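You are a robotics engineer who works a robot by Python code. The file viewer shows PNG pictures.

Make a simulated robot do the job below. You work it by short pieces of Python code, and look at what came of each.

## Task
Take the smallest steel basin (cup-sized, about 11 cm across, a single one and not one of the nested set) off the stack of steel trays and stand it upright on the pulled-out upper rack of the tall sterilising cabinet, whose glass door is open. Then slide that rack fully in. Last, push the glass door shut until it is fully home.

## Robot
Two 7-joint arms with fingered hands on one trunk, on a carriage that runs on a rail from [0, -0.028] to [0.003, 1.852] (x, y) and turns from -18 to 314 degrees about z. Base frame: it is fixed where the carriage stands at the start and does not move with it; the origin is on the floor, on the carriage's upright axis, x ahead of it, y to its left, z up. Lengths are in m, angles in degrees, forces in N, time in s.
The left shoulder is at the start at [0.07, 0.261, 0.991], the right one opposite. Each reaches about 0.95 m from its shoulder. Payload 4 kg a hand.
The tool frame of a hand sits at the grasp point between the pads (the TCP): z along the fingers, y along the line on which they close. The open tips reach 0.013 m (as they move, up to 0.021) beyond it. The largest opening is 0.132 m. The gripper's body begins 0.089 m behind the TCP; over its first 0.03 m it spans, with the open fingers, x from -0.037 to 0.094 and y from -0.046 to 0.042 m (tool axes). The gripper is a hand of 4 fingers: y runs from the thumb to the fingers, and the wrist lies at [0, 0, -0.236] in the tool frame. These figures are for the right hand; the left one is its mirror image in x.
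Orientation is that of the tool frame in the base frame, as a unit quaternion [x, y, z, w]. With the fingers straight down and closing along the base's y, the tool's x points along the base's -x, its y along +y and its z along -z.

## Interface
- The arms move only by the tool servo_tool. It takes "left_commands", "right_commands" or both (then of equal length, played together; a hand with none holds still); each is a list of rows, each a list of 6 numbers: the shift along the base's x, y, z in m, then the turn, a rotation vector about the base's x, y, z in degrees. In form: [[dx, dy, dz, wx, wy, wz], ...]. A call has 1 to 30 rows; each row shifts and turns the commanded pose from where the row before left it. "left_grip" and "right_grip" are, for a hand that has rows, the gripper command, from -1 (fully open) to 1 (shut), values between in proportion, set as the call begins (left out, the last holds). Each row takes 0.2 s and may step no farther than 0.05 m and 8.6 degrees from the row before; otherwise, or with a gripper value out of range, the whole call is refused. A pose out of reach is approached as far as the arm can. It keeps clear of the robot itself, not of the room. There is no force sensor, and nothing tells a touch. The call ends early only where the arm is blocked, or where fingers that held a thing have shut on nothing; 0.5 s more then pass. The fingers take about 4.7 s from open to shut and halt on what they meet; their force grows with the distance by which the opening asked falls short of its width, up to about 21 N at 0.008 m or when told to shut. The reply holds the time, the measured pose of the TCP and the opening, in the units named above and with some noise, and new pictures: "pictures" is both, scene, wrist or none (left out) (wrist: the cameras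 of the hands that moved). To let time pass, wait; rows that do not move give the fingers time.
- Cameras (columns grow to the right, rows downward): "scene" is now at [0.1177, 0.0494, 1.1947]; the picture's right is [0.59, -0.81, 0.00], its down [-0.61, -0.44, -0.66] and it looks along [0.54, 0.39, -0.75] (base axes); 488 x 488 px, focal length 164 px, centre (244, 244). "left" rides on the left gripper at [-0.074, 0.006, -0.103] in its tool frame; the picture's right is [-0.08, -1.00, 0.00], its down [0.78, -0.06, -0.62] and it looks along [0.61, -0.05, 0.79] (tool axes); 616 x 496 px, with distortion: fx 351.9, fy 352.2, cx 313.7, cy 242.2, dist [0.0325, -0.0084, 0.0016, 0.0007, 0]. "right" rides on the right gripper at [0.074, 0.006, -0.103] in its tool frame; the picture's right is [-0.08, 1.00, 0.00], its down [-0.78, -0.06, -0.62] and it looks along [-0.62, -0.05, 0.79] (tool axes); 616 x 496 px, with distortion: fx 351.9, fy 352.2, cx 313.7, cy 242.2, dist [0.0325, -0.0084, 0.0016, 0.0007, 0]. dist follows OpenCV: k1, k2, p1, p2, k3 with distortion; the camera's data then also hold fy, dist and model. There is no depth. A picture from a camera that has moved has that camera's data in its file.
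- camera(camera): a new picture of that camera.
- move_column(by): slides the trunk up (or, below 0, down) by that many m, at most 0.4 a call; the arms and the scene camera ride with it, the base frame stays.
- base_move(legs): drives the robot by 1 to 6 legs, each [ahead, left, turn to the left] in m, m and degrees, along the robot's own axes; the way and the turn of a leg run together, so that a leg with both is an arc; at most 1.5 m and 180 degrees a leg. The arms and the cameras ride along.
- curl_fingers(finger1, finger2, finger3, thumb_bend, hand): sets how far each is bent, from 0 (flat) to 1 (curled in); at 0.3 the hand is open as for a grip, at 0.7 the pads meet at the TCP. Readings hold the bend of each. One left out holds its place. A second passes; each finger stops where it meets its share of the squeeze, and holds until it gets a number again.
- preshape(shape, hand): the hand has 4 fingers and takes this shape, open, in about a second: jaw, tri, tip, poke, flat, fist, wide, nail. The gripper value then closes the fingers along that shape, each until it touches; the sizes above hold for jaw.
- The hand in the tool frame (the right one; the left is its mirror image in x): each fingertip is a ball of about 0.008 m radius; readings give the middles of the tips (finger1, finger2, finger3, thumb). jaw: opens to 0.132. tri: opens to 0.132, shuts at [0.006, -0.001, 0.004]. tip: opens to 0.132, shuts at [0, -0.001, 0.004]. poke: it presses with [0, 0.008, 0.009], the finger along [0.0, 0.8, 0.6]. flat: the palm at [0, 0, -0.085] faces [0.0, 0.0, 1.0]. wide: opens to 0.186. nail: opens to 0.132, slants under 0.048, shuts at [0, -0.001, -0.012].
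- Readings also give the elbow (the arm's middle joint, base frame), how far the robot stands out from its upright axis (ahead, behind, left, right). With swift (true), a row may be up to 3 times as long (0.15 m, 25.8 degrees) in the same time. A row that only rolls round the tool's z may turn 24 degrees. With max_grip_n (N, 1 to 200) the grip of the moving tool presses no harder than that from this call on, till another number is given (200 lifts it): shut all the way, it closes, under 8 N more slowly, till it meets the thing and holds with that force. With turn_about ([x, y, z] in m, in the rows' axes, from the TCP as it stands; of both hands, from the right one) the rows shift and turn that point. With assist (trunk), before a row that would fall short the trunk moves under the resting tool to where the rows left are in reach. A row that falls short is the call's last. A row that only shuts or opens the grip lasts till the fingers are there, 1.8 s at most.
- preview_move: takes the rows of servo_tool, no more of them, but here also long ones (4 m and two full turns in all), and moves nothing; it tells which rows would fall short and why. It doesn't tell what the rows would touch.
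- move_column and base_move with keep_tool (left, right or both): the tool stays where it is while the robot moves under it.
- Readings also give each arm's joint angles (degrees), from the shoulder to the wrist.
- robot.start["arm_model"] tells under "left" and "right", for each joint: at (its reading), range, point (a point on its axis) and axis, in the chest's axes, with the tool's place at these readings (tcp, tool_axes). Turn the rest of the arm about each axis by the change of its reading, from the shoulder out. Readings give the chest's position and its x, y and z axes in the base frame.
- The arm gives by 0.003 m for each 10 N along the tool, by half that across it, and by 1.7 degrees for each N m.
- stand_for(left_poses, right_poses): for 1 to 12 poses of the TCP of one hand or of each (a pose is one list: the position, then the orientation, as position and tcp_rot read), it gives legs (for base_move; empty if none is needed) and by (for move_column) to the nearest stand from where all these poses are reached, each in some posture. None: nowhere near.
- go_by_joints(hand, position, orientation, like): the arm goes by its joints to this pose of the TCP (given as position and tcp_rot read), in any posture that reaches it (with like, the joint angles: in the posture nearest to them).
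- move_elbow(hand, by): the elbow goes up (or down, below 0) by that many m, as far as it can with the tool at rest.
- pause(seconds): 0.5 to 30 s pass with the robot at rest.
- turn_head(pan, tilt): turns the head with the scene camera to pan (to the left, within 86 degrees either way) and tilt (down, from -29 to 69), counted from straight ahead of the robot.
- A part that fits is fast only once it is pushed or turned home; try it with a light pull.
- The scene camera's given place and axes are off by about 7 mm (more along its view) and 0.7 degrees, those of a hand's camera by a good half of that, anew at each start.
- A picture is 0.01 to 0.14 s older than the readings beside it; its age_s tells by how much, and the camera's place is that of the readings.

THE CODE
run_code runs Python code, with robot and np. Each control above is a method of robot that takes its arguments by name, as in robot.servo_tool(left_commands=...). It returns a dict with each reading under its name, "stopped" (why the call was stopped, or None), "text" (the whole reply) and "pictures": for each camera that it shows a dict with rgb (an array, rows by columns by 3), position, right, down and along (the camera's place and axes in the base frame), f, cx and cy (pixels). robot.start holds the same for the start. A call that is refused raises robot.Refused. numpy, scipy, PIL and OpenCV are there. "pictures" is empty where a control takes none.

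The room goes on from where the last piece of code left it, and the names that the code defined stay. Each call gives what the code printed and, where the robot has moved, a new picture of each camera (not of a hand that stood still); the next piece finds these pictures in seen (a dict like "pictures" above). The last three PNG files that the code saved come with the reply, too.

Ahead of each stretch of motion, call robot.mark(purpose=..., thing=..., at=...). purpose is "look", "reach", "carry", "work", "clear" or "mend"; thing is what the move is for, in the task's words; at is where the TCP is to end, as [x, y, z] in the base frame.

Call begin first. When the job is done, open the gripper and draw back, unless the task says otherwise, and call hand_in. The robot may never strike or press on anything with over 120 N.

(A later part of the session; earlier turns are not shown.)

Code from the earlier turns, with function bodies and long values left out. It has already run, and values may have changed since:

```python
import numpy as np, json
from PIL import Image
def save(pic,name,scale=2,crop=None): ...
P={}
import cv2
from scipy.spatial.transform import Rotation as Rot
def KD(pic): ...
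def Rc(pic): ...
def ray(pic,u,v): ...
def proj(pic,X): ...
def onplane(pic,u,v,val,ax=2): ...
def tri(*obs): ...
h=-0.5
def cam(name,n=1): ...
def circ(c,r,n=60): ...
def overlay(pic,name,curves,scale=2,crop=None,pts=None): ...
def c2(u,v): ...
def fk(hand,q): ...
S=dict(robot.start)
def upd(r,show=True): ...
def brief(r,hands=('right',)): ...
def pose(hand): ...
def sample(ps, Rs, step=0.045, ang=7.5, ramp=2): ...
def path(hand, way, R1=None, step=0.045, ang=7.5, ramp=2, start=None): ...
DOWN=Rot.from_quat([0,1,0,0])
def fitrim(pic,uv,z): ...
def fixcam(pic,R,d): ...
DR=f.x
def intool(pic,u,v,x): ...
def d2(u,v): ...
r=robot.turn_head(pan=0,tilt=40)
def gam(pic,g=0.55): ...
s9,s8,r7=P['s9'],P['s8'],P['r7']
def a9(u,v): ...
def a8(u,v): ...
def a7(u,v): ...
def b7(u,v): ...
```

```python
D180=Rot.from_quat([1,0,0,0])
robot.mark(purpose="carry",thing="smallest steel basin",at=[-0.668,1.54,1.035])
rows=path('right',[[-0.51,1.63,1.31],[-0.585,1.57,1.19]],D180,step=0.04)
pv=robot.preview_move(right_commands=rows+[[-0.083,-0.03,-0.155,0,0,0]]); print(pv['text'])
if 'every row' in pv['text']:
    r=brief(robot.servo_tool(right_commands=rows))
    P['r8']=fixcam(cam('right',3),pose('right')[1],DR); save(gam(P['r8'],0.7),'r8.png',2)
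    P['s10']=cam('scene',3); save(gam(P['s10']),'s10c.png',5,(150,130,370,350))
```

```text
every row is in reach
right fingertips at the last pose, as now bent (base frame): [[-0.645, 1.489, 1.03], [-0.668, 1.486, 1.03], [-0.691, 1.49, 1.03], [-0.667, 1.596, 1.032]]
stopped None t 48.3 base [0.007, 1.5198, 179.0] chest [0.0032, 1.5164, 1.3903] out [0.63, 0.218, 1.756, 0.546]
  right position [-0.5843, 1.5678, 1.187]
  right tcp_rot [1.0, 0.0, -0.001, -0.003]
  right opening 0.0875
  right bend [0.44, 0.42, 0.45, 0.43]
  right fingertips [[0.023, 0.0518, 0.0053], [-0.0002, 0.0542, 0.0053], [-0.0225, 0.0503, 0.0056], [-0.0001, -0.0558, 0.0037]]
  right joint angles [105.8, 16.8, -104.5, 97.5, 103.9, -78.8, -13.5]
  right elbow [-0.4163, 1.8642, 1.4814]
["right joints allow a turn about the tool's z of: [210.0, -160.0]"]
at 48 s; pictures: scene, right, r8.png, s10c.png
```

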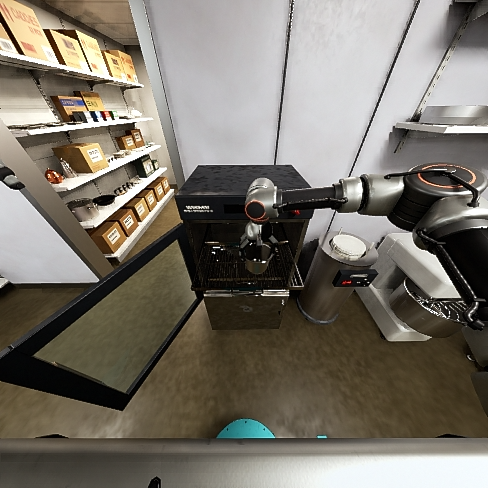

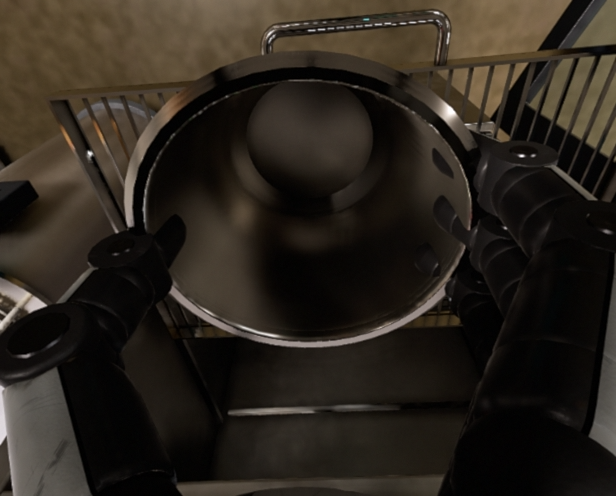

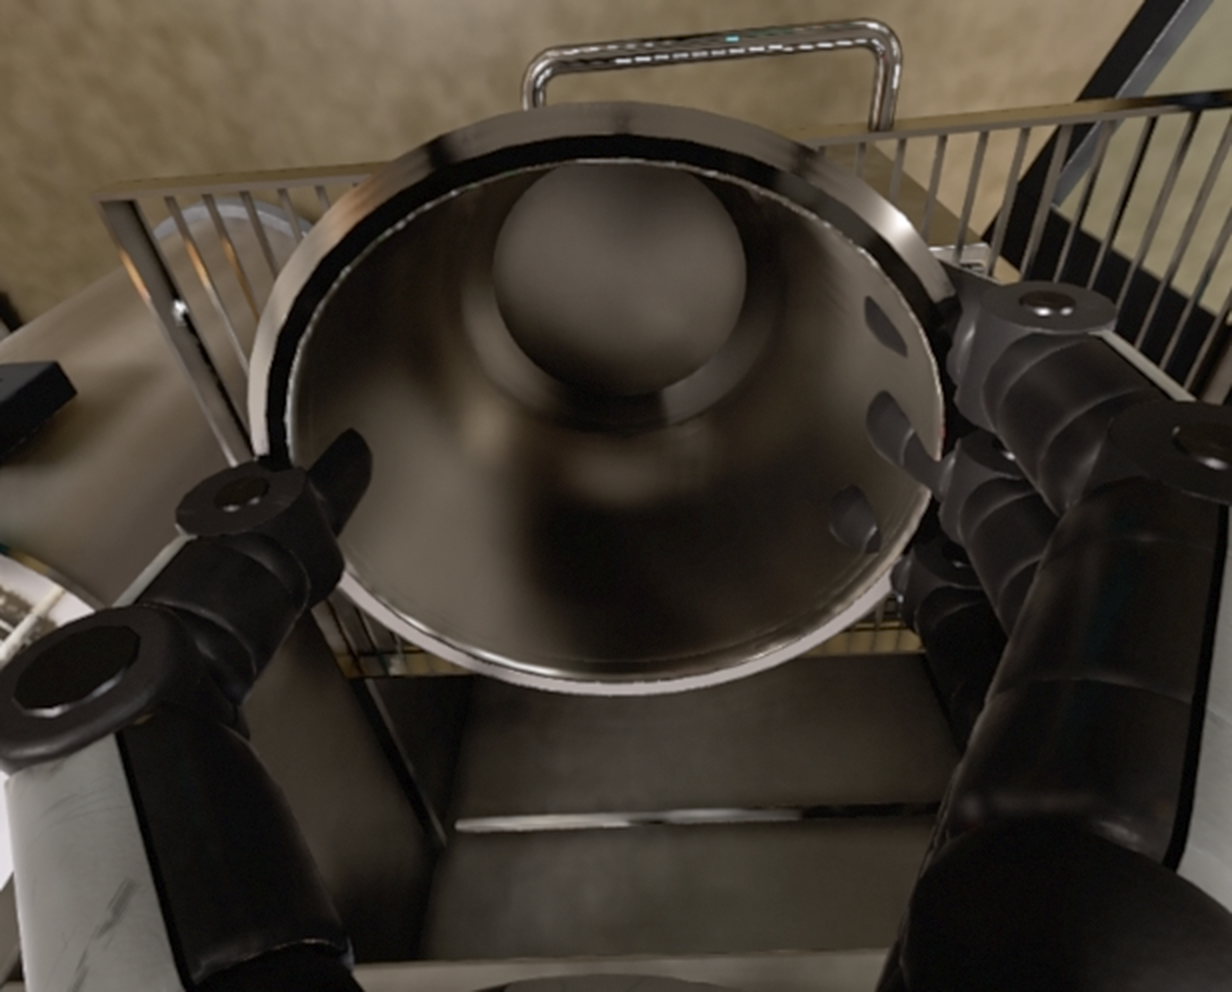

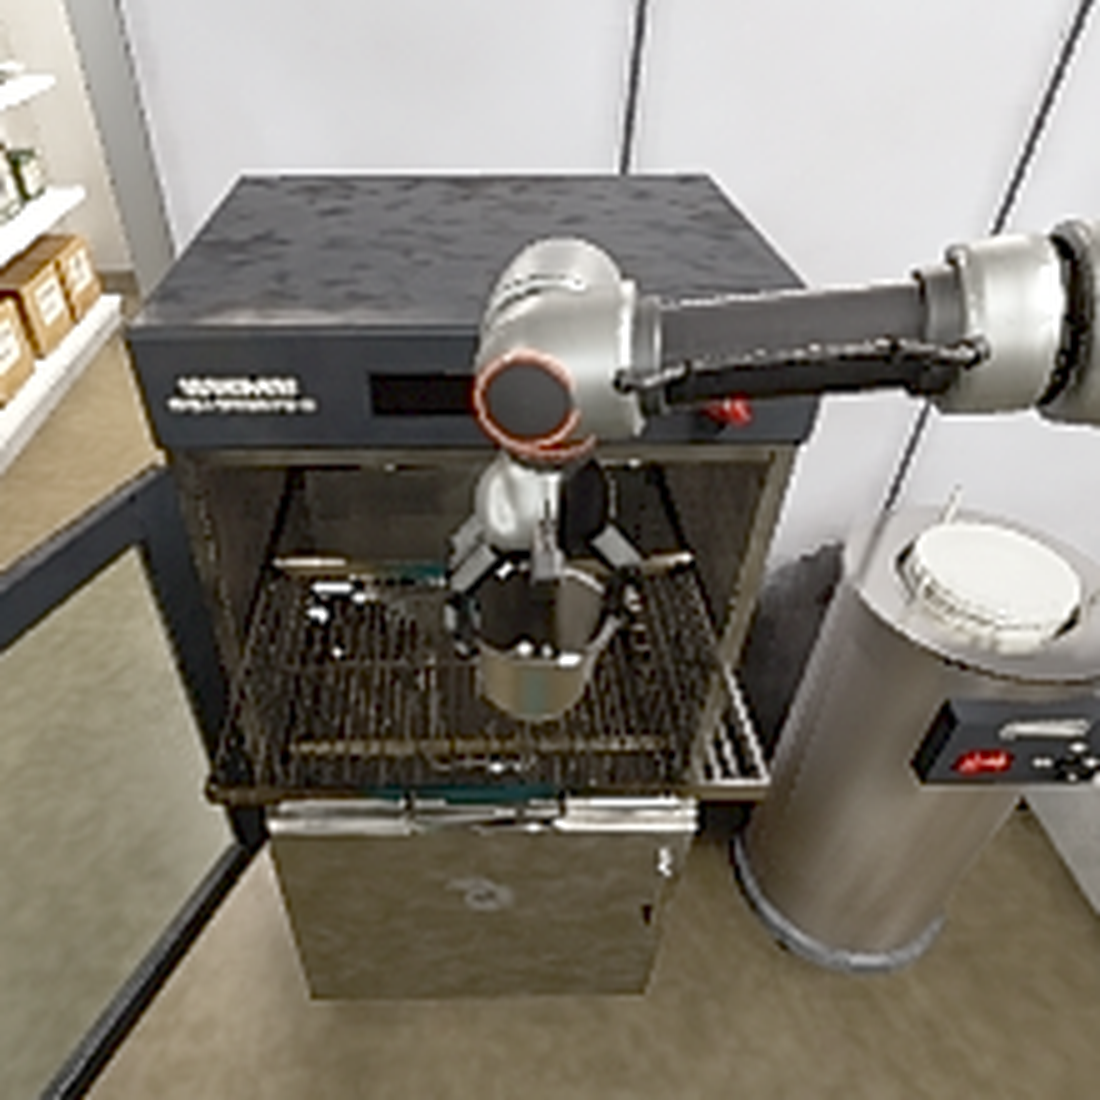

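```python
r8=P['r8']
def b8(u,v): return (r8,u/2+h,v/2+h)
print('handle L corner',tri(a7(682,278),b8(884,37)))
print('handle L root',tri(a7(660,422),b8(880,130)))
print('lip FR top',tri(b8(92,197),a9(982,698)))
for z in (0.96,0.97,0.98): print(z,'lip',onplane(*b8(92,197),z),onplane(*b8(880,137),z),onplane(*a7(660,432),z),'handle',onplane(*b8(700,48),z),onplane(*a7(400,295),z),'back',onplane(*b8(346,678),z))
from scipy.ndimage import map_coordinates, gaussian_filter1d
def prof(pic,x,z,ys):
    g=np.asarray(pic['rgb'],float).mean(2); out=0
    for xx in np.linspace(x[0],x[1],12):
        uv=proj(pic,np.c_[np.full_like(ys,xx),ys,np.full_like(ys,z)]); out=out+map_coordinates(g,[uv[:,1],uv[:,0]],order=1)
    return out/12
def ortho(pic,z,xr,yr,res=0.0005):
    xs=np.arange(xr[0],xr[1],res); ys=np.arange(yr[0],yr[1],res); Y,X=np.meshgrid(ys,xs)
    uv=proj(pic,np.c_[X.ravel(),Y.ravel(),np.full(X.size,z)]).reshape(*X.shape,2).astype(np.float32)
    return cv2.remap(np.asarray(gam(pic,0.6)['rgb']),uv[...,0],uv[...,1],cv2.INTER_CUBIC)
ims=[]
for z in (0.95,0.96,0.97):
    ims+= [ortho(r7,z,(-0.65,-0.53),(1.27,1.82)),ortho(r8,z,(-0.65,-0.53),(1.27,1.82))]
Image.fromarray(np.vstack(ims)).save('ortho.png')
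save(gam(r8,0.7),'r8c.png',5,(400,0,616,200)); save(gam(r8,0.7),'r8d.png',6,(30,70,200,240))
```

```text
handle L corner (array([-0.5525,  1.4628,  0.9587]), [0.0001, 0.0001])
handle L root (array([-0.5845,  1.4606,  0.9635]), [0.0003, 0.0003])
lip FR top (array([-0.5838,  1.794 ,  0.9806]), [0.0016, 0.0016])
0.96 lip [-0.5877  1.8076  0.96  ] [-0.5883  1.4593  0.96  ] [-0.5881  1.4576  0.96  ] handle [-0.55    1.5353  0.96  ] [-0.5496  1.5263  0.96  ] back [-0.9374  1.8073  0.96  ]
0.97 lip [-0.5854  1.8001  0.97  ] [-0.586   1.4623  0.97  ] [-0.5841  1.4637  0.97  ] handle [-0.5488  1.536   0.97  ] [-0.5462  1.5311  0.97  ] back [-0.9245  1.7998  0.97  ]
0.98 lip [-0.583   1.7926  0.98  ] [-0.5836  1.4653  0.98  ] [-0.58    1.4698  0.98  ] handle [-0.5476  1.5368  0.98  ] [-0.5429  1.5358  0.98  ] back [-0.9115  1.7923  0.98  ]
at 48 s; pictures: ortho.png, r8c.png, r8d.png
```

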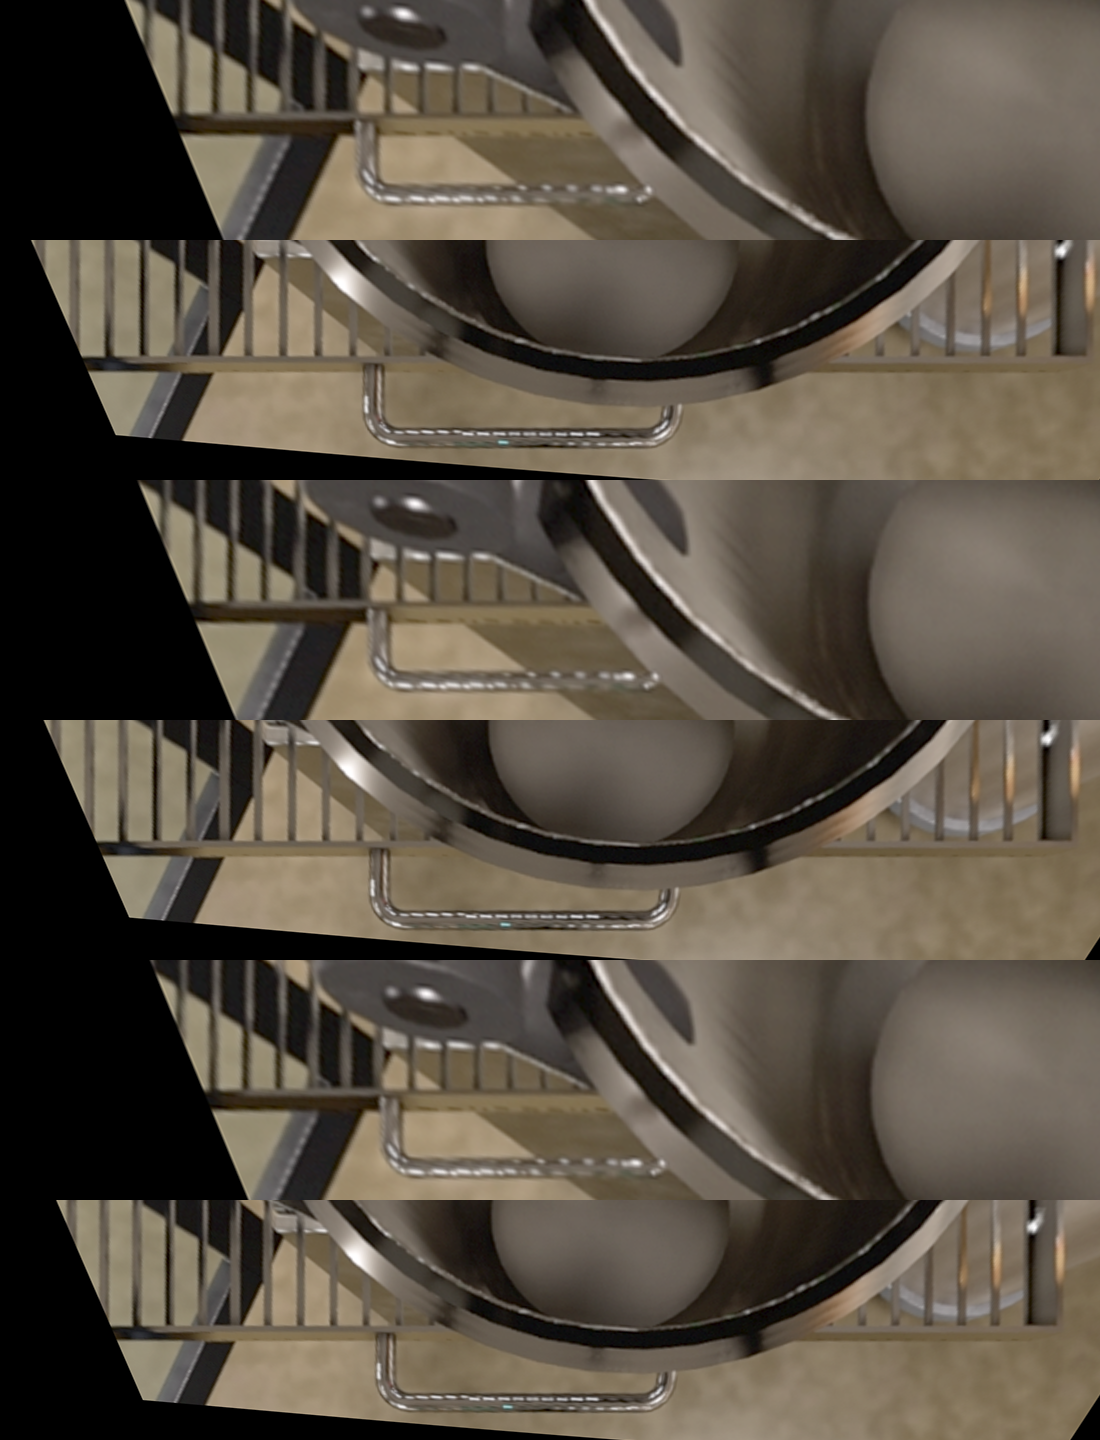

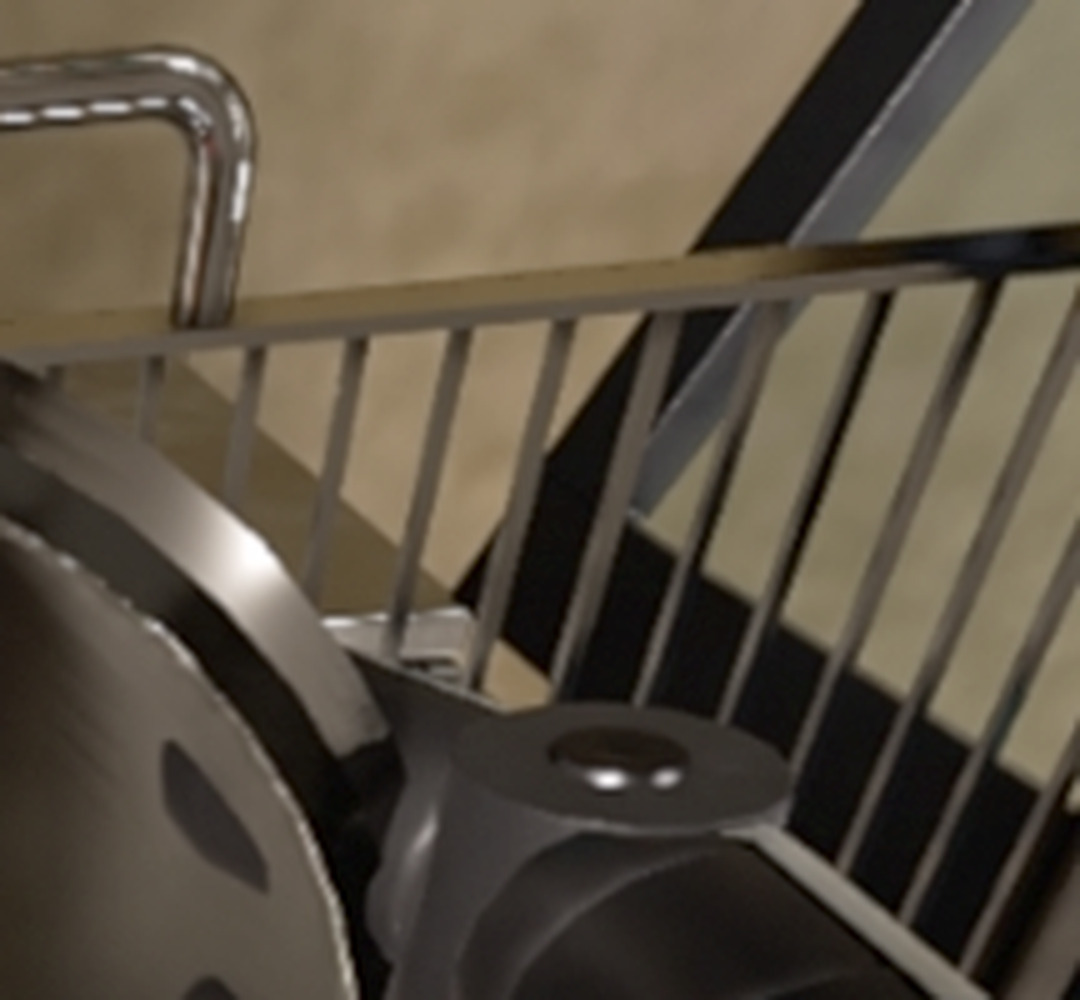

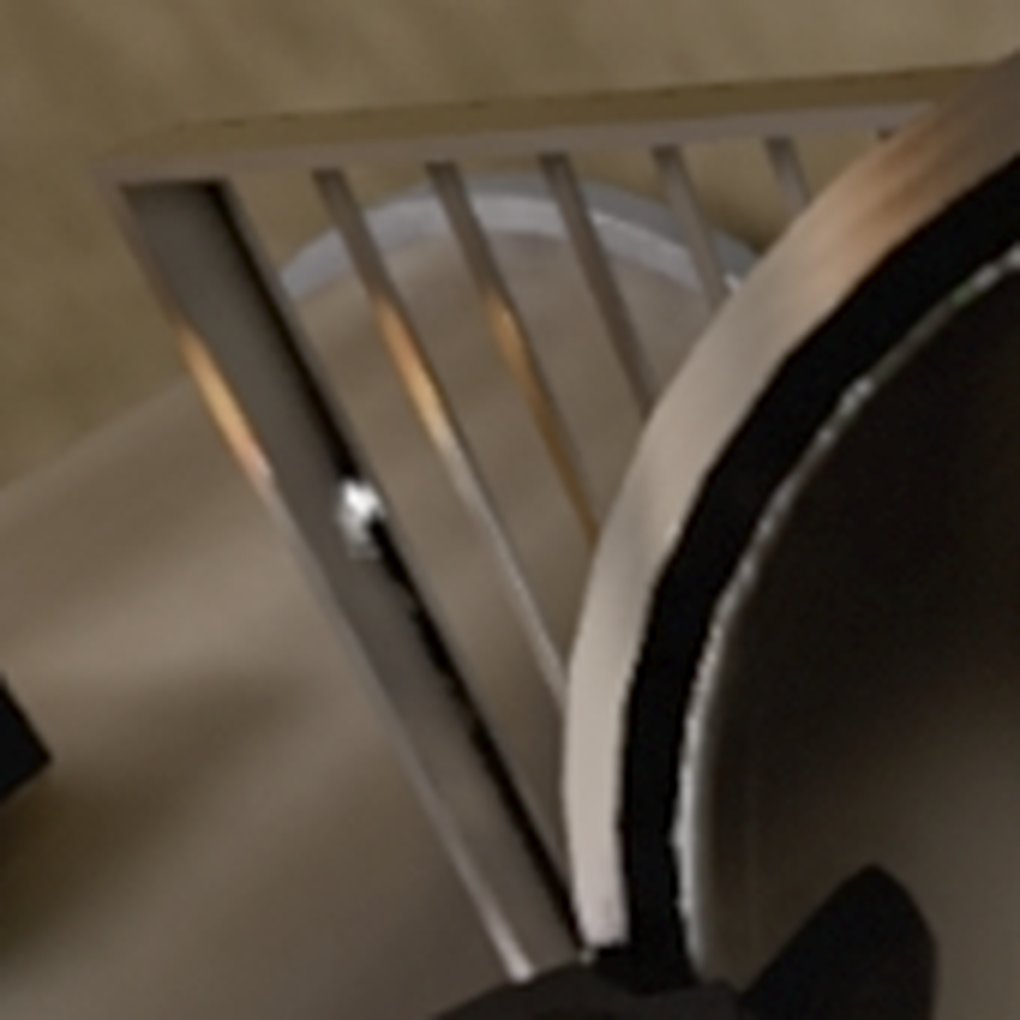

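```python
# wire centres picked by eye, near the lip
w7=[(385,480),(457,472),(527,465),(603,457),(678,450),(745,443),(822,440),(900,428),(975,420),(1053,412)]
w8=[(152,370),(253,360),(355,352),(458,342),(563,332),(665,324),(772,316),(878,305),(985,295)]
for z in (0.935,0.94,0.945,0.95,0.955):
    print(z,np.array([onplane(*a7(u,v),z)[1] for u,v in w7])); print('    ',np.array([onplane(r8,400+u/5+h,v/5+h,z)[1] for u,v in w8]))
T=onplane(r8,30+90/6+h,70+163/6+h,0.965); print(T, onplane(r8,30+185/6+h,70+120/6+h,T[1],1), onplane(r8,30+185/6+h,70+120/6+h,T[0],0))
print('bottom centre 3 views',tri((P['r1f'],*d2(656,265)),(P['r2f'],*d2(613,238)),(fixcam(P['r3'],DOWN,DR),461/1.5+h,217/1.5+h)))
for z in (0.5,0.505,0.51): print(onplane(fixcam(P['r3'],DOWN,DR),461/1.5+h,217/1.5+h,z))
rim3=[(465,72),(360,87),(270,135),(215,200),(191,290),(205,370),(300,478),(460,519),(600,497),(700,410),(735,290),(715,205),(650,128),(560,85)]
for z in (0.59,0.594,0.598): print(z,fitrim(fixcam(P['r3'],DOWN,DR),[(u/1.5+h,v/1.5+h) for u,v in rim3],z))
```

```text
0.935 [1.5072 1.4897 1.4727 1.4544 1.4364 1.4205 1.4019 1.3839 1.3665 1.3484]
     [1.4598 1.4416 1.4233 1.4051 1.3867 1.3689 1.3504 1.3324 1.3143]
0.94 [1.5097 1.4923 1.4755 1.4573 1.4395 1.4237 1.4053 1.3875 1.3702 1.3523]
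     [1.4612 1.4432 1.4252 1.4072 1.3891 1.3716 1.3533 1.3355 1.3177]
0.945 [1.5121 1.4949 1.4782 1.4603 1.4426 1.427  1.4087 1.3911 1.374  1.3563]
     [1.4626 1.4449 1.4271 1.4094 1.3915 1.3742 1.3562 1.3387 1.3212]
0.95 [1.5146 1.4975 1.481  1.4632 1.4457 1.4303 1.4122 1.3947 1.3778 1.3602]
     [1.464  1.4466 1.429  1.4116 1.394  1.3769 1.3592 1.3419 1.3246]
0.955 [1.517  1.5002 1.4838 1.4662 1.4489 1.4335 1.4156 1.3983 1.3815 1.3641]
     [1.4654 1.4482 1.431  1.4138 1.3964 1.3796 1.3621 1.3451 1.3281]
[-0.5854  1.8041  0.965 ] [-0.5857  1.8041  0.9409] [-0.5854  1.8031  0.9425]
bottom centre 3 views (array([ 0.5875, -0.5749,  0.5001]), [0.0013, 0.0011, 0.0009])
[ 0.5868 -0.5756  0.5   ]
[ 0.5848 -0.5753  0.505 ]
[ 0.5827 -0.5751  0.51  ]
0.59 (array([ 0.5869, -0.5734,  0.0625]), np.float64(0.001591492909320355))
0.594 (array([ 0.5838, -0.5731,  0.06  ]), np.float64(0.001528009060457497))
0.598 (array([ 0.5807, -0.5728,  0.0575]), np.float64(0.0014645252117612903))
at 48 s; pictures: none, as the robot has not moved
```

```python
robot.mark(purpose="carry",thing="smallest steel basin",at=[-0.668,1.535,1.035])
rows=path('right',[[-0.66,1.537,1.15],[-0.668,1.535,1.11],[-0.668,1.535,1.048]],D180,step=0.026,ramp=1)+[[0,0,-0.006,0,0,0],[0,0,-0.004,0,0,0],[0,0,-0.003,0,0,0]]
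r=brief(robot.servo_tool(right_commands=rows))
P['r9']=fixcam(cam('right',3),pose('right')[1],DR); save(gam(P['r9'],0.7),'r9.png',2)
P['s11']=cam('scene',3); save(gam(P['s11']),'s11c.png',5,(150,130,370,350))
```

```text
stopped None t 51.0 base [0.007, 1.5198, 179.0] chest [0.0032, 1.5168, 1.3905] out [0.716, 0.219, 1.756, 0.546]
  right position [-0.6662, 1.5379, 1.0383]
  right tcp_rot [1.0, 0.001, -0.003, 0.004]
  right opening 0.0865
  right bend [0.44, 0.42, 0.45, 0.43]
  right fingertips [[0.023, 0.0518, 0.0053], [-0.0002, 0.0542, 0.0053], [-0.0226, 0.05, 0.004], [0.0004, -0.055, 0.0033]]
  right joint angles [89.2, 3.2, -109.5, 67.9, 96.8, -71.2, -27.2]
  right elbow [-0.4396, 1.778, 1.3757]
["right joints allow a turn about the tool's z of: [200.0, -140.0]"]
at 51 s; pictures: scene, right, r9.png, s11c.png
```

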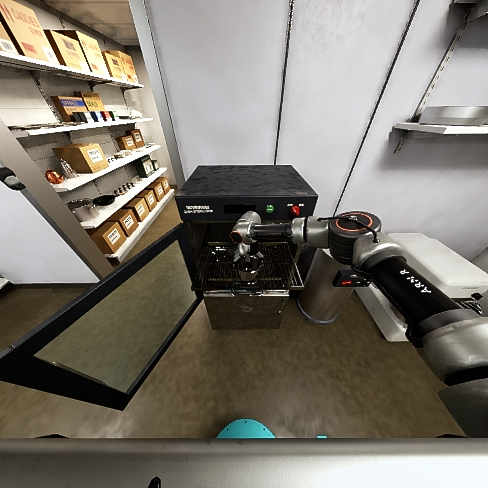

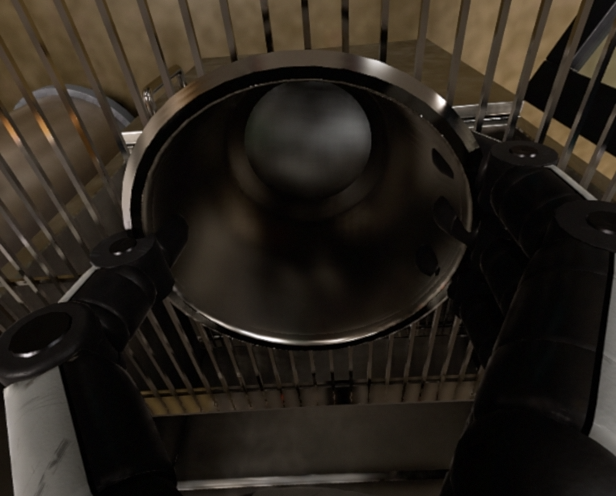

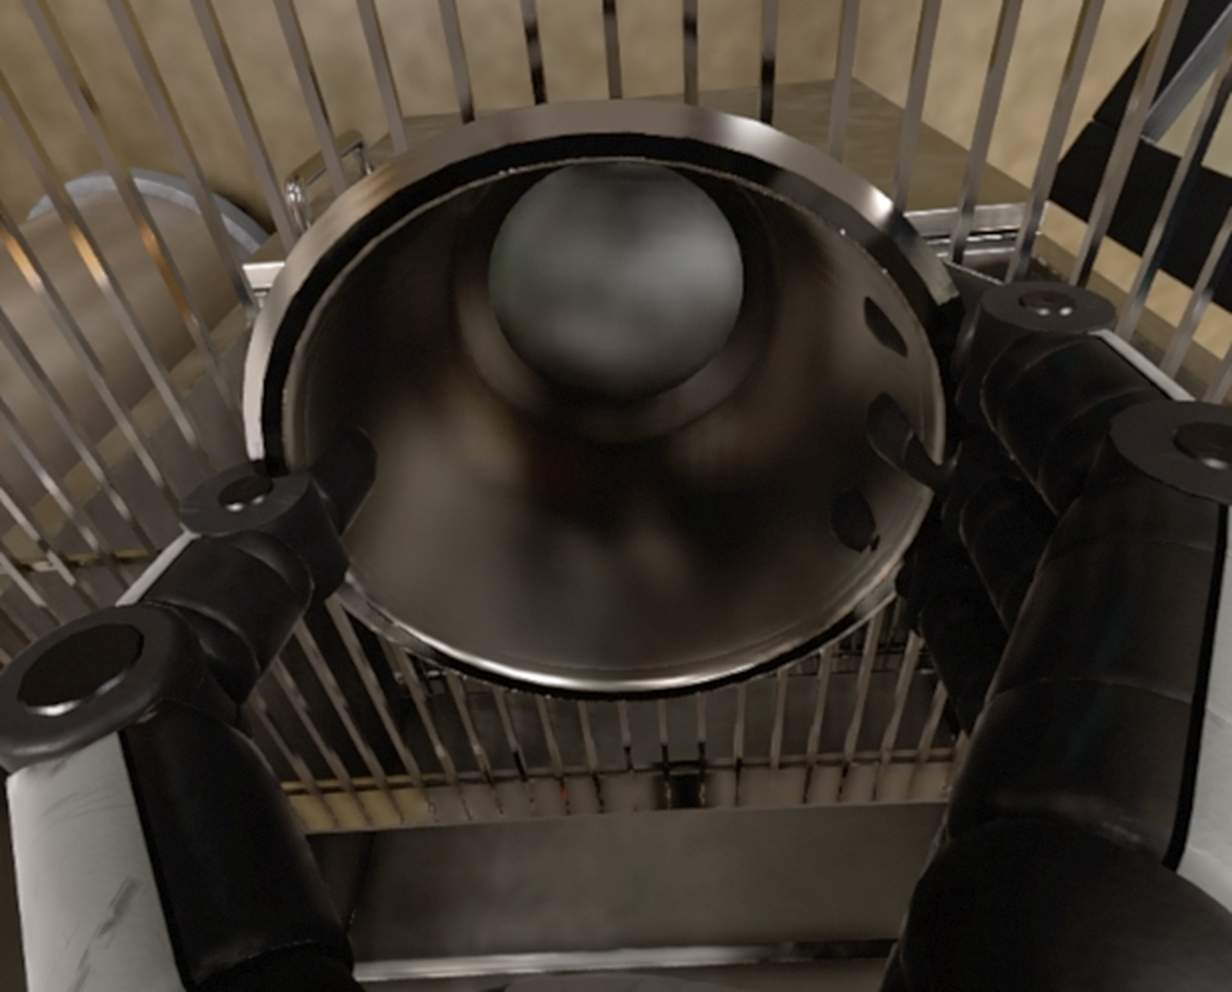

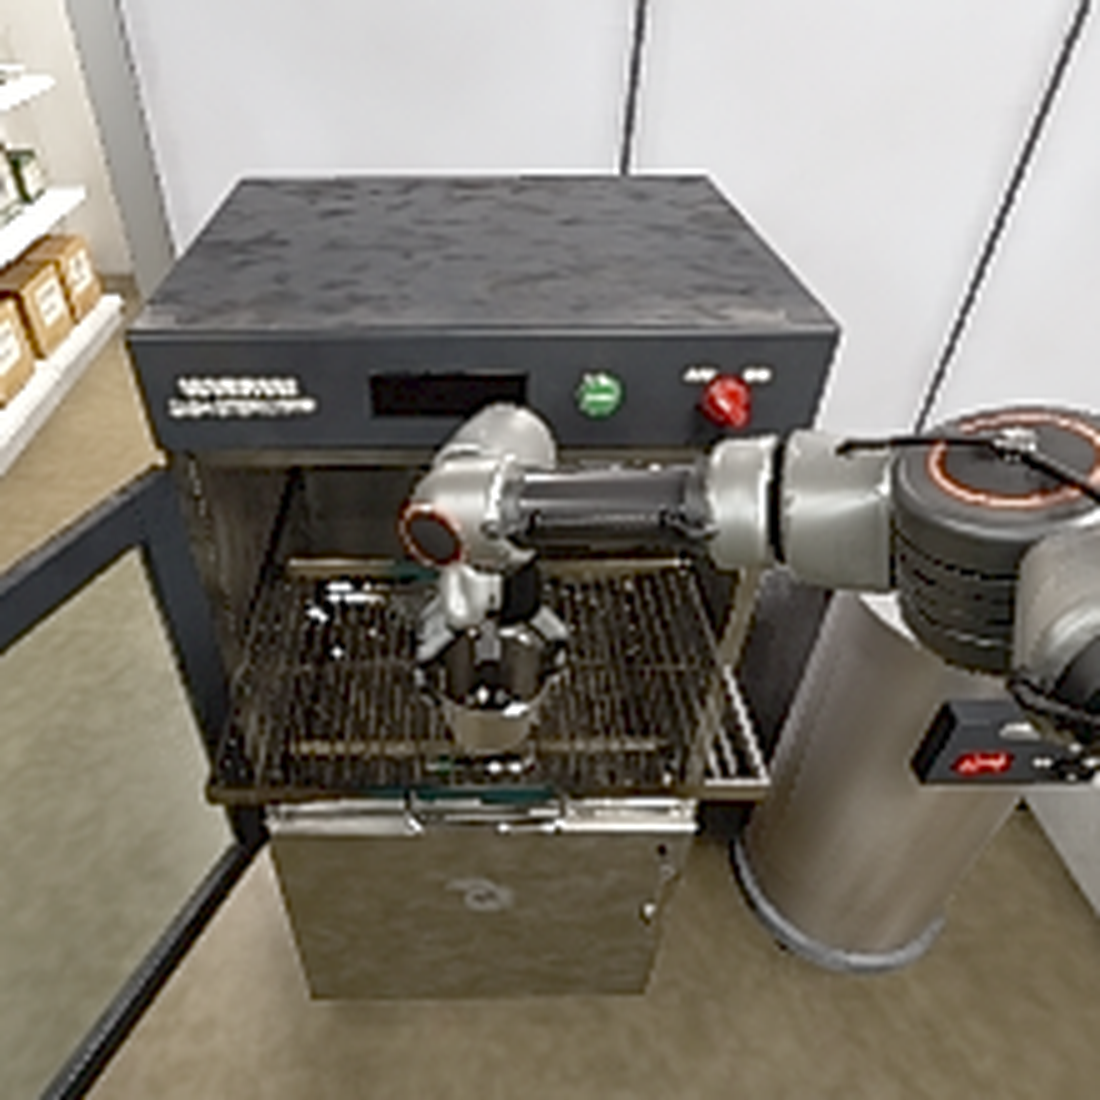

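```python
robot.mark(purpose="clear",thing="smallest steel basin",at=[-0.66,1.538,1.088])
r=brief(robot.servo_tool(right_commands=[[0]*6],right_grip=-1,max_grip_n=200))
if r['right_opening']>0.128:
    r=brief(robot.servo_tool(right_commands=[[0,0,0.008,0,0,0],[0,0,0.016,0,0,0],[0.002,0,0.016,0,0,0],[0.006,0,0.012,0,0,0]]))
P['r10']=fixcam(cam('right',3),pose('right')[1],DR); save(gam(P['r10'],0.7),'r10.png',2)
for z in (0.68,0.72,0.76): print(z,onplane(*a9(408,652),z),onplane(*a9(858,650),z))
RP=Rot.from_euler('y',45,degrees=True)*Rot.from_euler('z',-90,degrees=True)*D180
print(RP.as_matrix().T)
rows=path('right',[[-0.56,1.545,1.13],[-0.46,1.555,1.03],[-0.505,1.555,0.948]],RP,step=0.02,ang=5.5,ramp=1)
print(len(rows),robot.preview_move(right_commands=rows+[[-0.1,0,0,0,0,0]]*3+[[-0.03,0,0,0,0,0]])['text'])
def simrows(hand,rows):
    p,R=pose(hand); out=[]
    for w in rows:
        p=p+w[:3]; R=Rot.from_rotvec(np.radians(w[3:]))*R; out.append((p,R))
    return out
rimc=circ([-0.667,1.538,1.046],0.06)
for i,(p,R) in enumerate(simrows('right',rows)):
    pts=[[x,y,0.005] for x in(-0.023,0.023) for y in (0.074,0.04,0.008)]+[[0,-0.076,0.004],[0,-0.04,0.004],[0.094,0,-0.085]]
    W=p+R.apply(pts); print(i,p,round(np.linalg.norm(W[:,None]-rimc[None],axis=2).min(),3))
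```

```text
stopped None t 52.6 base [0.007, 1.5198, 179.0] chest [0.0021, 1.5167, 1.3904] out [0.716, 0.219, 1.756, 0.546]
  right position [-0.6663, 1.5373, 1.0368]
  right tcp_rot [1.0, 0.0, -0.001, 0.004]
  right opening 0.1319
  right bend [0.29, 0.3, 0.3, 0.3]
  right fingertips [[0.0234, 0.0737, 0.0048], [-0.0001, 0.074, 0.005], [-0.0231, 0.0746, 0.0057], [0.0, -0.0755, 0.0041]]
  right joint angles [89.1, 3.2, -109.6, 67.8, 96.8, -71.2, -27.1]
  right elbow [-0.437, 1.776, 1.3722]
["right joints allow a turn about the tool's z of: [200.0, -140.0]"]
stopped None t 53.9 base [0.007, 1.5198, 179.0] chest [0.0024, 1.517, 1.3904] out [0.71, 0.218, 1.757, 0.546]
  right position [-0.6596, 1.5379, 1.0901]
  right tcp_rot [1.0, 0.0, 0.002, 0.003]
  right opening 0.1319
  right bend [0.29, 0.3, 0.3, 0.29]
  right fingertips [[0.0234, 0.0737, 0.0048], [-0.0001, 0.074, 0.005], [-0.0231, 0.0746, 0.0057], [-0.0001, -0.0761, 0.005]]
  right joint angles [93.4, 5.3, -106.4, 72.5, 98.6, -75.5, -25.2]
  right elbow [-0.4363, 1.7894, 1.4025]
["right joints allow a turn about the tool's z of: [200.0, -140.0]"]
0.68 [-0.873   1.2709  0.68  ] [-0.8687  1.8016  0.68  ]
0.72 [-0.8413  1.2816  0.72  ] [-0.8372  1.7894  0.72  ]
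0.76 [-0.8097  1.2923  0.76  ] [-0.8057  1.7772  0.76  ]
[[ 0.     -1.     -0.    ]
 [-0.7071 -0.      0.7071]
 [-0.7071  0.     -0.7071]]
19 every row is in reach
right fingertips at the last pose, as now bent (base frame): [[-0.892, 1.532, 0.996], [-0.892, 1.555, 0.996], [-0.891, 1.578, 0.996], [-0.785, 1.554, 0.891]]
0 [-0.6526  1.5384  1.0927] 0.043
1 [-0.6381  1.5395  1.0966] 0.045
2 [-0.6233  1.5406  1.0988] 0.045
3 [-0.6083  1.5418  1.0991] 0.048
4 [-0.5934  1.543   1.0975] 0.052
5 [-0.5788  1.5443  1.0941] 0.048
6 [-0.5647  1.5455  1.089 ] 0.048
7 [-0.5514  1.5468  1.0822] 0.05
8 [-0.5389  1.548   1.0739] 0.049
9 [-0.5275  1.5492  1.0642] 0.05
10 [-0.5174  1.5503  1.0532] 0.047
11 [-0.5087  1.5513  1.0409] 0.044
12 [-0.5018  1.5523  1.0276] 0.044
13 [-0.4969  1.5532  1.0135] 0.045
14 [-0.4943  1.5539  0.9987] 0.049
15 [-0.4942  1.5544  0.9837] 0.055
16 [-0.4966  1.5548  0.9689] 0.062
17 [-0.5016  1.555   0.9547] 0.067
18 [-0.505  1.555  0.948] 0.068
at 54 s; pictures: scene, right, r10.png
```

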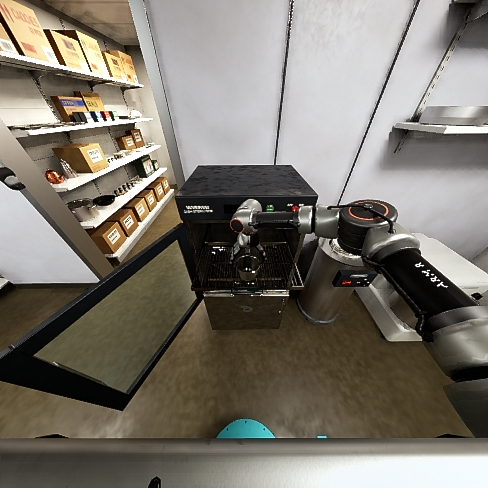

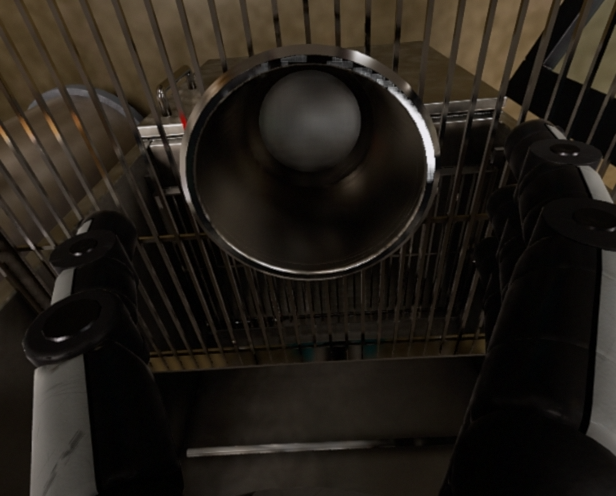

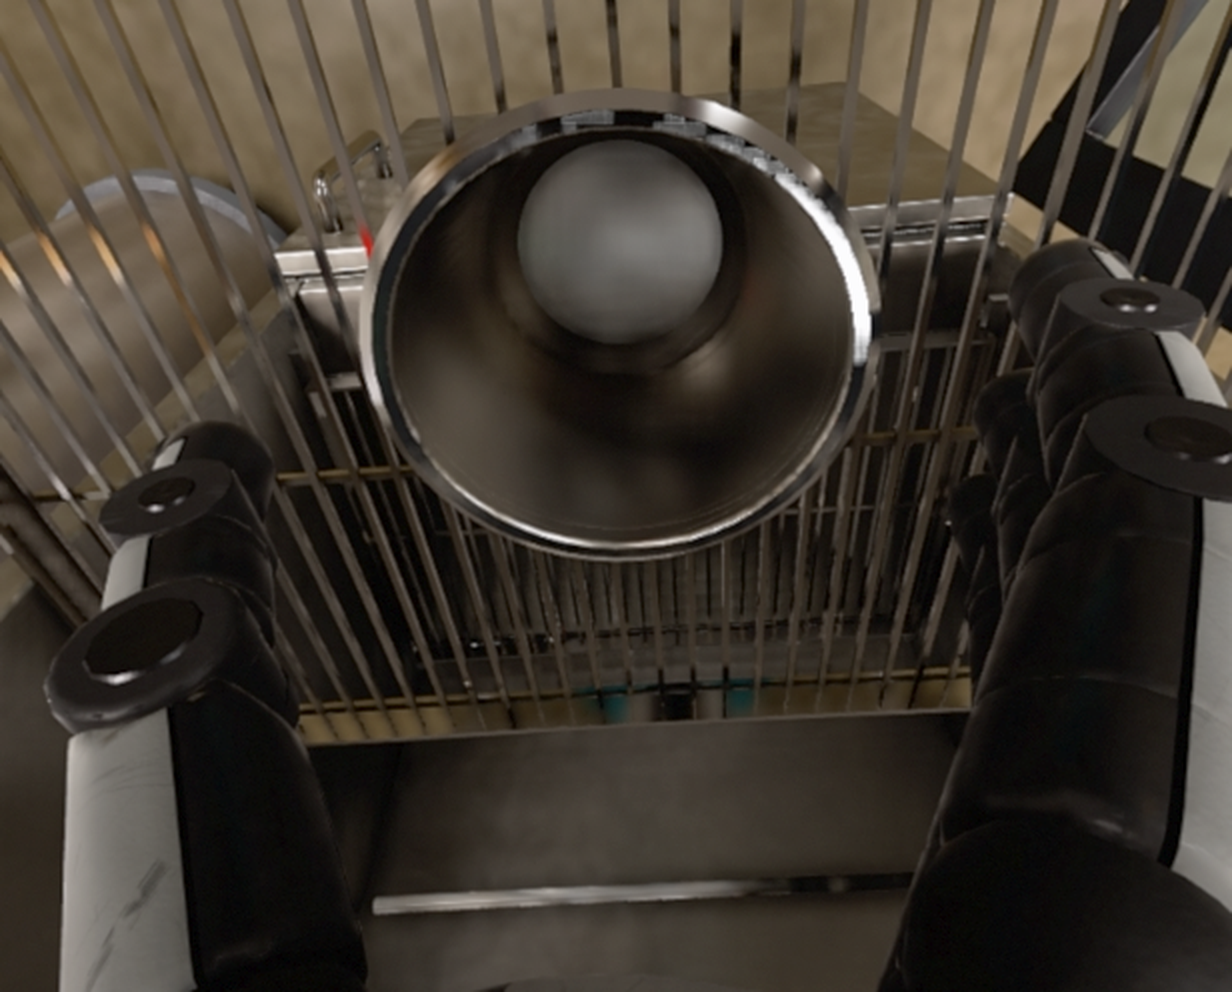

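```python
robot.mark(purpose="reach",thing="upper rack",at=[-0.50,1.555,0.948])
rows=path('right',[[-0.56,1.545,1.13],[-0.455,1.555,1.03],[-0.50,1.555,0.948]],RP,step=0.02,ang=5.3,ramp=1)
r=brief(robot.servo_tool(right_commands=rows,right_grip=1))
P['r11']=fixcam(cam('right',3),pose('right')[1],DR); save(gam(P['r11'],0.7),'r11.png',2)
P['s12']=cam('scene',3); save(gam(P['s12']),'s12c.png',5,(150,150,370,370))
```

```text
stopped None t 58.5 base [0.007, 1.5198, 179.0] chest [0.0028, 1.5173, 1.3906] out [0.535, 0.218, 1.756, 0.546]
  right position [-0.4993, 1.5552, 0.9469]
  right tcp_rot [-0.652, 0.653, 0.273, -0.271]
  right opening 0.0158
  right bend [0.66, 0.68, 0.69, 0.62]
  right fingertips [[0.0234, 0.015, 0.0053], [-0.0004, 0.0116, 0.0061], [-0.0234, 0.0093, 0.0054], [-0.0001, -0.0227, 0.0039]]
  right joint angles [62.5, 18.6, -120.8, 114.3, 5.6, -89.5, 118.5]
  right elbow [-0.3753, 1.8777, 1.2071]
["right joints allow a turn about the tool's z of: [130.0, -320.0]"]
at 59 s; pictures: scene, right, r11.png, s12c.png
```

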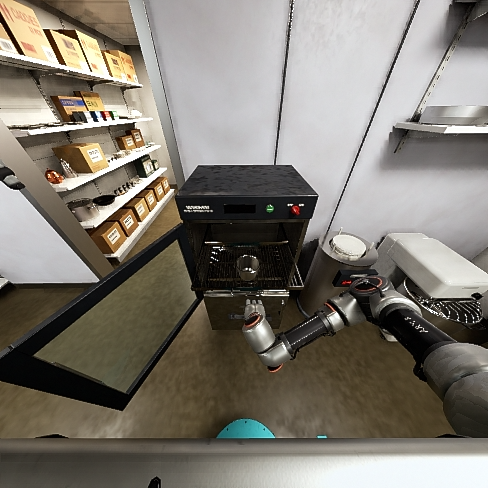

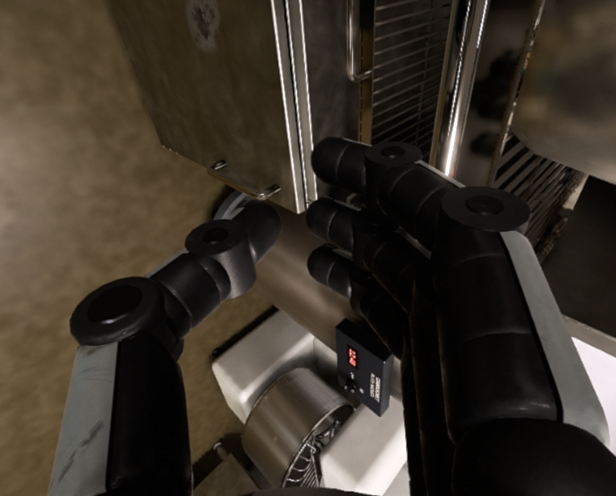

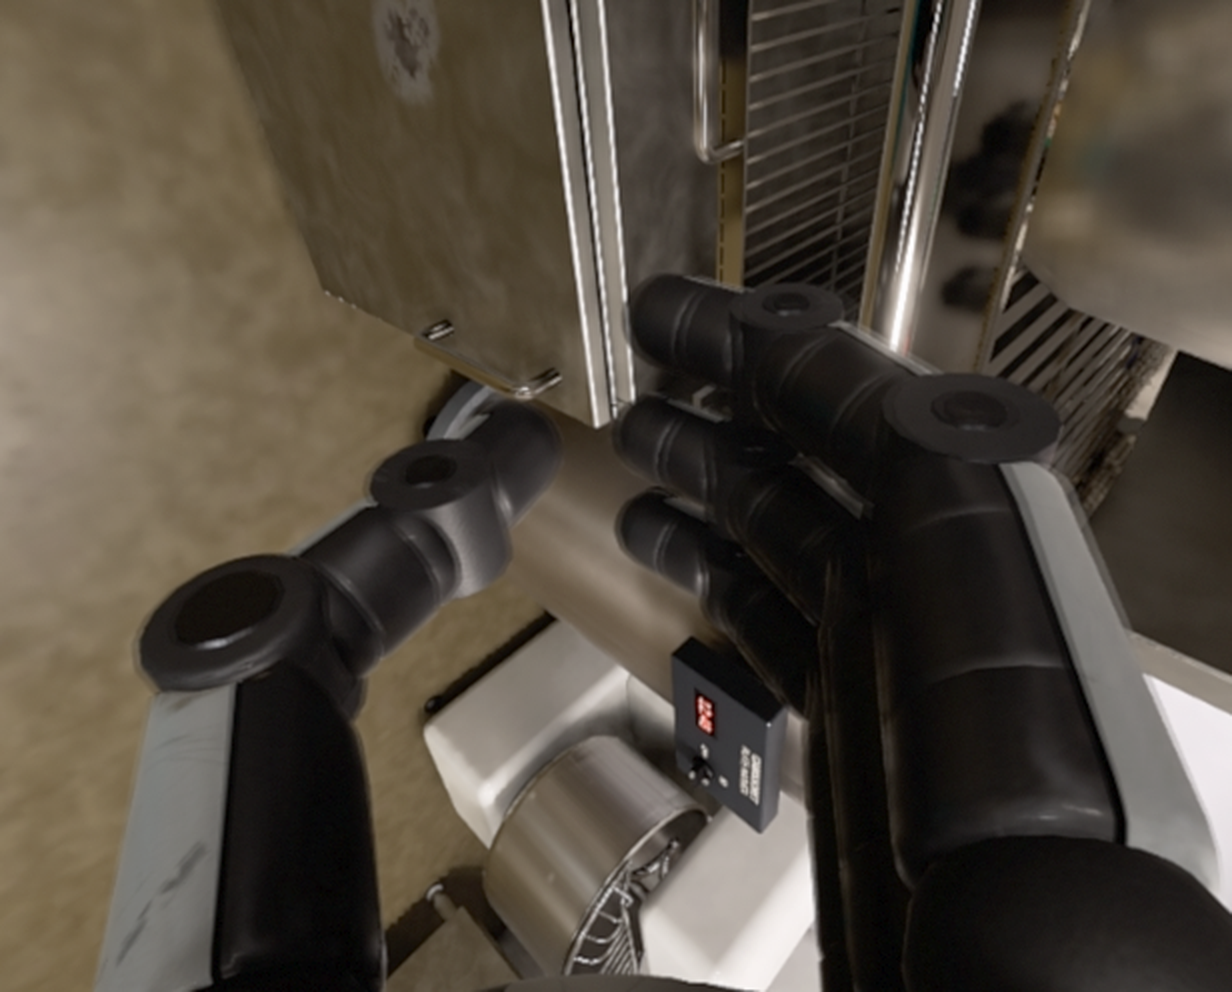

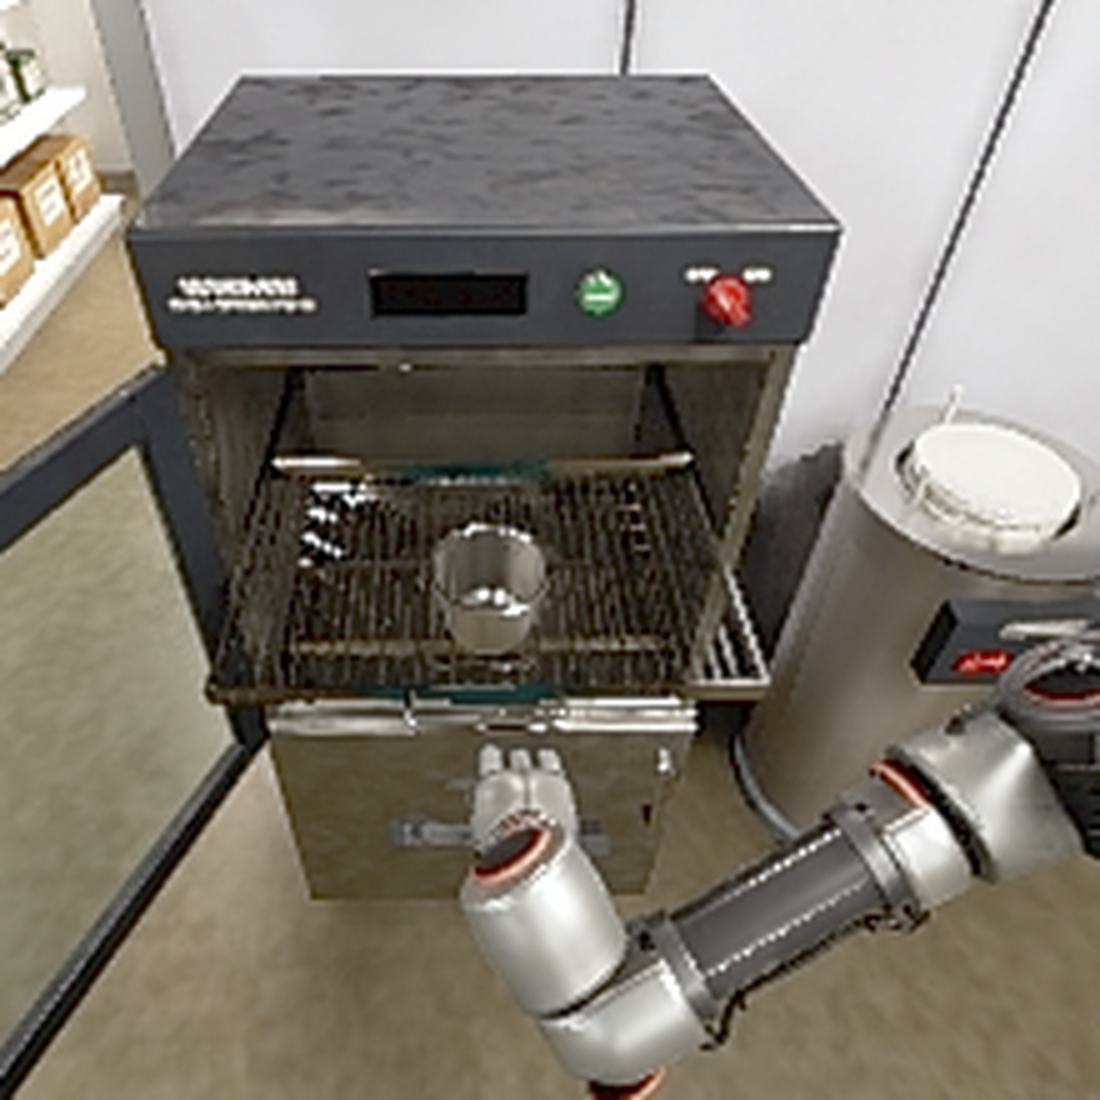

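```python
r=robot.camera(camera='right'); print(r['text'][:600])
p,R=pose('right'); r11=P['r11']
for n,uv_,x in [('dip',(787,303),0.033),('pip',(968,409),0.034),('tip',(668,318),0.023),('back distal',(715,281),0.026),('back mid',(890,345),0.026)]:
    t=intool(r11,*d2(*uv_),x); print(n,t,p+R.apply(t))
print('handle',onplane(r11,*d2(915,200),0.96),onplane(r11,*d2(950,10),0.96),onplane(r11,*d2(915,200),-0.55,0))
print('lower handle corner',tri((r11,*d2(706,153)),a9(700,680)))
for y in (1.605,1.61): print('lower handle',onplane(r11,*d2(706,153),y,1),'root',onplane(r11,*d2(742,146),y+0.002,1))
print('sill corner',onplane(r11,*d2(597,427),1.835,1),onplane(r11,*d2(625,410),1.835,1))
```

```text
taken
dip [ 0.033   0.0296 -0.0068] [-0.5154  1.5222  0.9726]
pip [ 0.034   0.0431 -0.0386] [-0.5023  1.5211  1.0046]
tip [0.023  0.013  0.0125] [-0.5174  1.5322  0.9472]
back distal [0.026  0.0219 0.02  ] [-0.529   1.5293  0.9483]
back mid [ 0.026   0.0448 -0.0084] [-0.5249  1.5292  0.9846]
handle [-0.5784  1.5266  0.96  ] [-0.5788  1.4947  0.96  ] [-0.55    1.5171  0.973 ]
lower handle corner (array([-0.818 ,  1.6053,  0.6998]), [0.0061, 0.0061])
lower handle [-0.8361  1.605   0.689 ] root [-0.8684  1.607   0.6949]
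lower handle [-0.8519  1.61    0.6757] root [-0.8852  1.612   0.6821]
sill corner [-0.778   1.835   0.6059] [-0.8146  1.835   0.6059]
at 59 s; pictures: none, as the robot has not moved
```

```python
robot.mark(purpose="work",thing="upper rack",at=[-0.80,1.555,0.951])
dx=[0.008,0.008,0.007,0.007,0.009,0.013]+[0.017]*12+[0.013,0.009,0.006,0.004]
print(sum(dx))
rows=[[-d,0,0.002 if i<2 else 0,0,0,0] for i,d in enumerate(dx)]
r=brief(robot.servo_tool(right_commands=rows))
P['r12']=fixcam(cam('right',3),pose('right')[1],DR); save(gam(P['r12'],0.7),'r12.png',2)
P['s13']=cam('scene',3); save(gam(P['s13']),'s13c.png',6,(140,170,340,350))
```

```text
0.28800000000000003
stopped None t 63.8 base [0.007, 1.5198, 179.0] chest [0.0028, 1.5168, 1.3909] out [0.81, 0.219, 1.756, 0.546]
  right position [-0.7877, 1.5554, 0.9528]
  right tcp_rot [-0.652, 0.652, 0.274, -0.272]
  right opening 0.0001
  right bend [0.72, 0.71, 0.72, 0.7]
  right fingertips [[0.0224, 0.0033, 0.005], [-0.0003, 0.0034, 0.0049], [-0.0229, 0.002, 0.0065], [-0.0001, -0.0082, 0.0043]]
  right joint angles [70.2, 5.0, -114.9, 60.2, 27.8, -48.0, 96.6]
  right elbow [-0.4125, 1.7867, 1.2515]
["right joints allow a turn about the tool's z of: [130.0, -290.0]"]
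at 64 s; pictures: scene, right, r12.png, s13c.png
```

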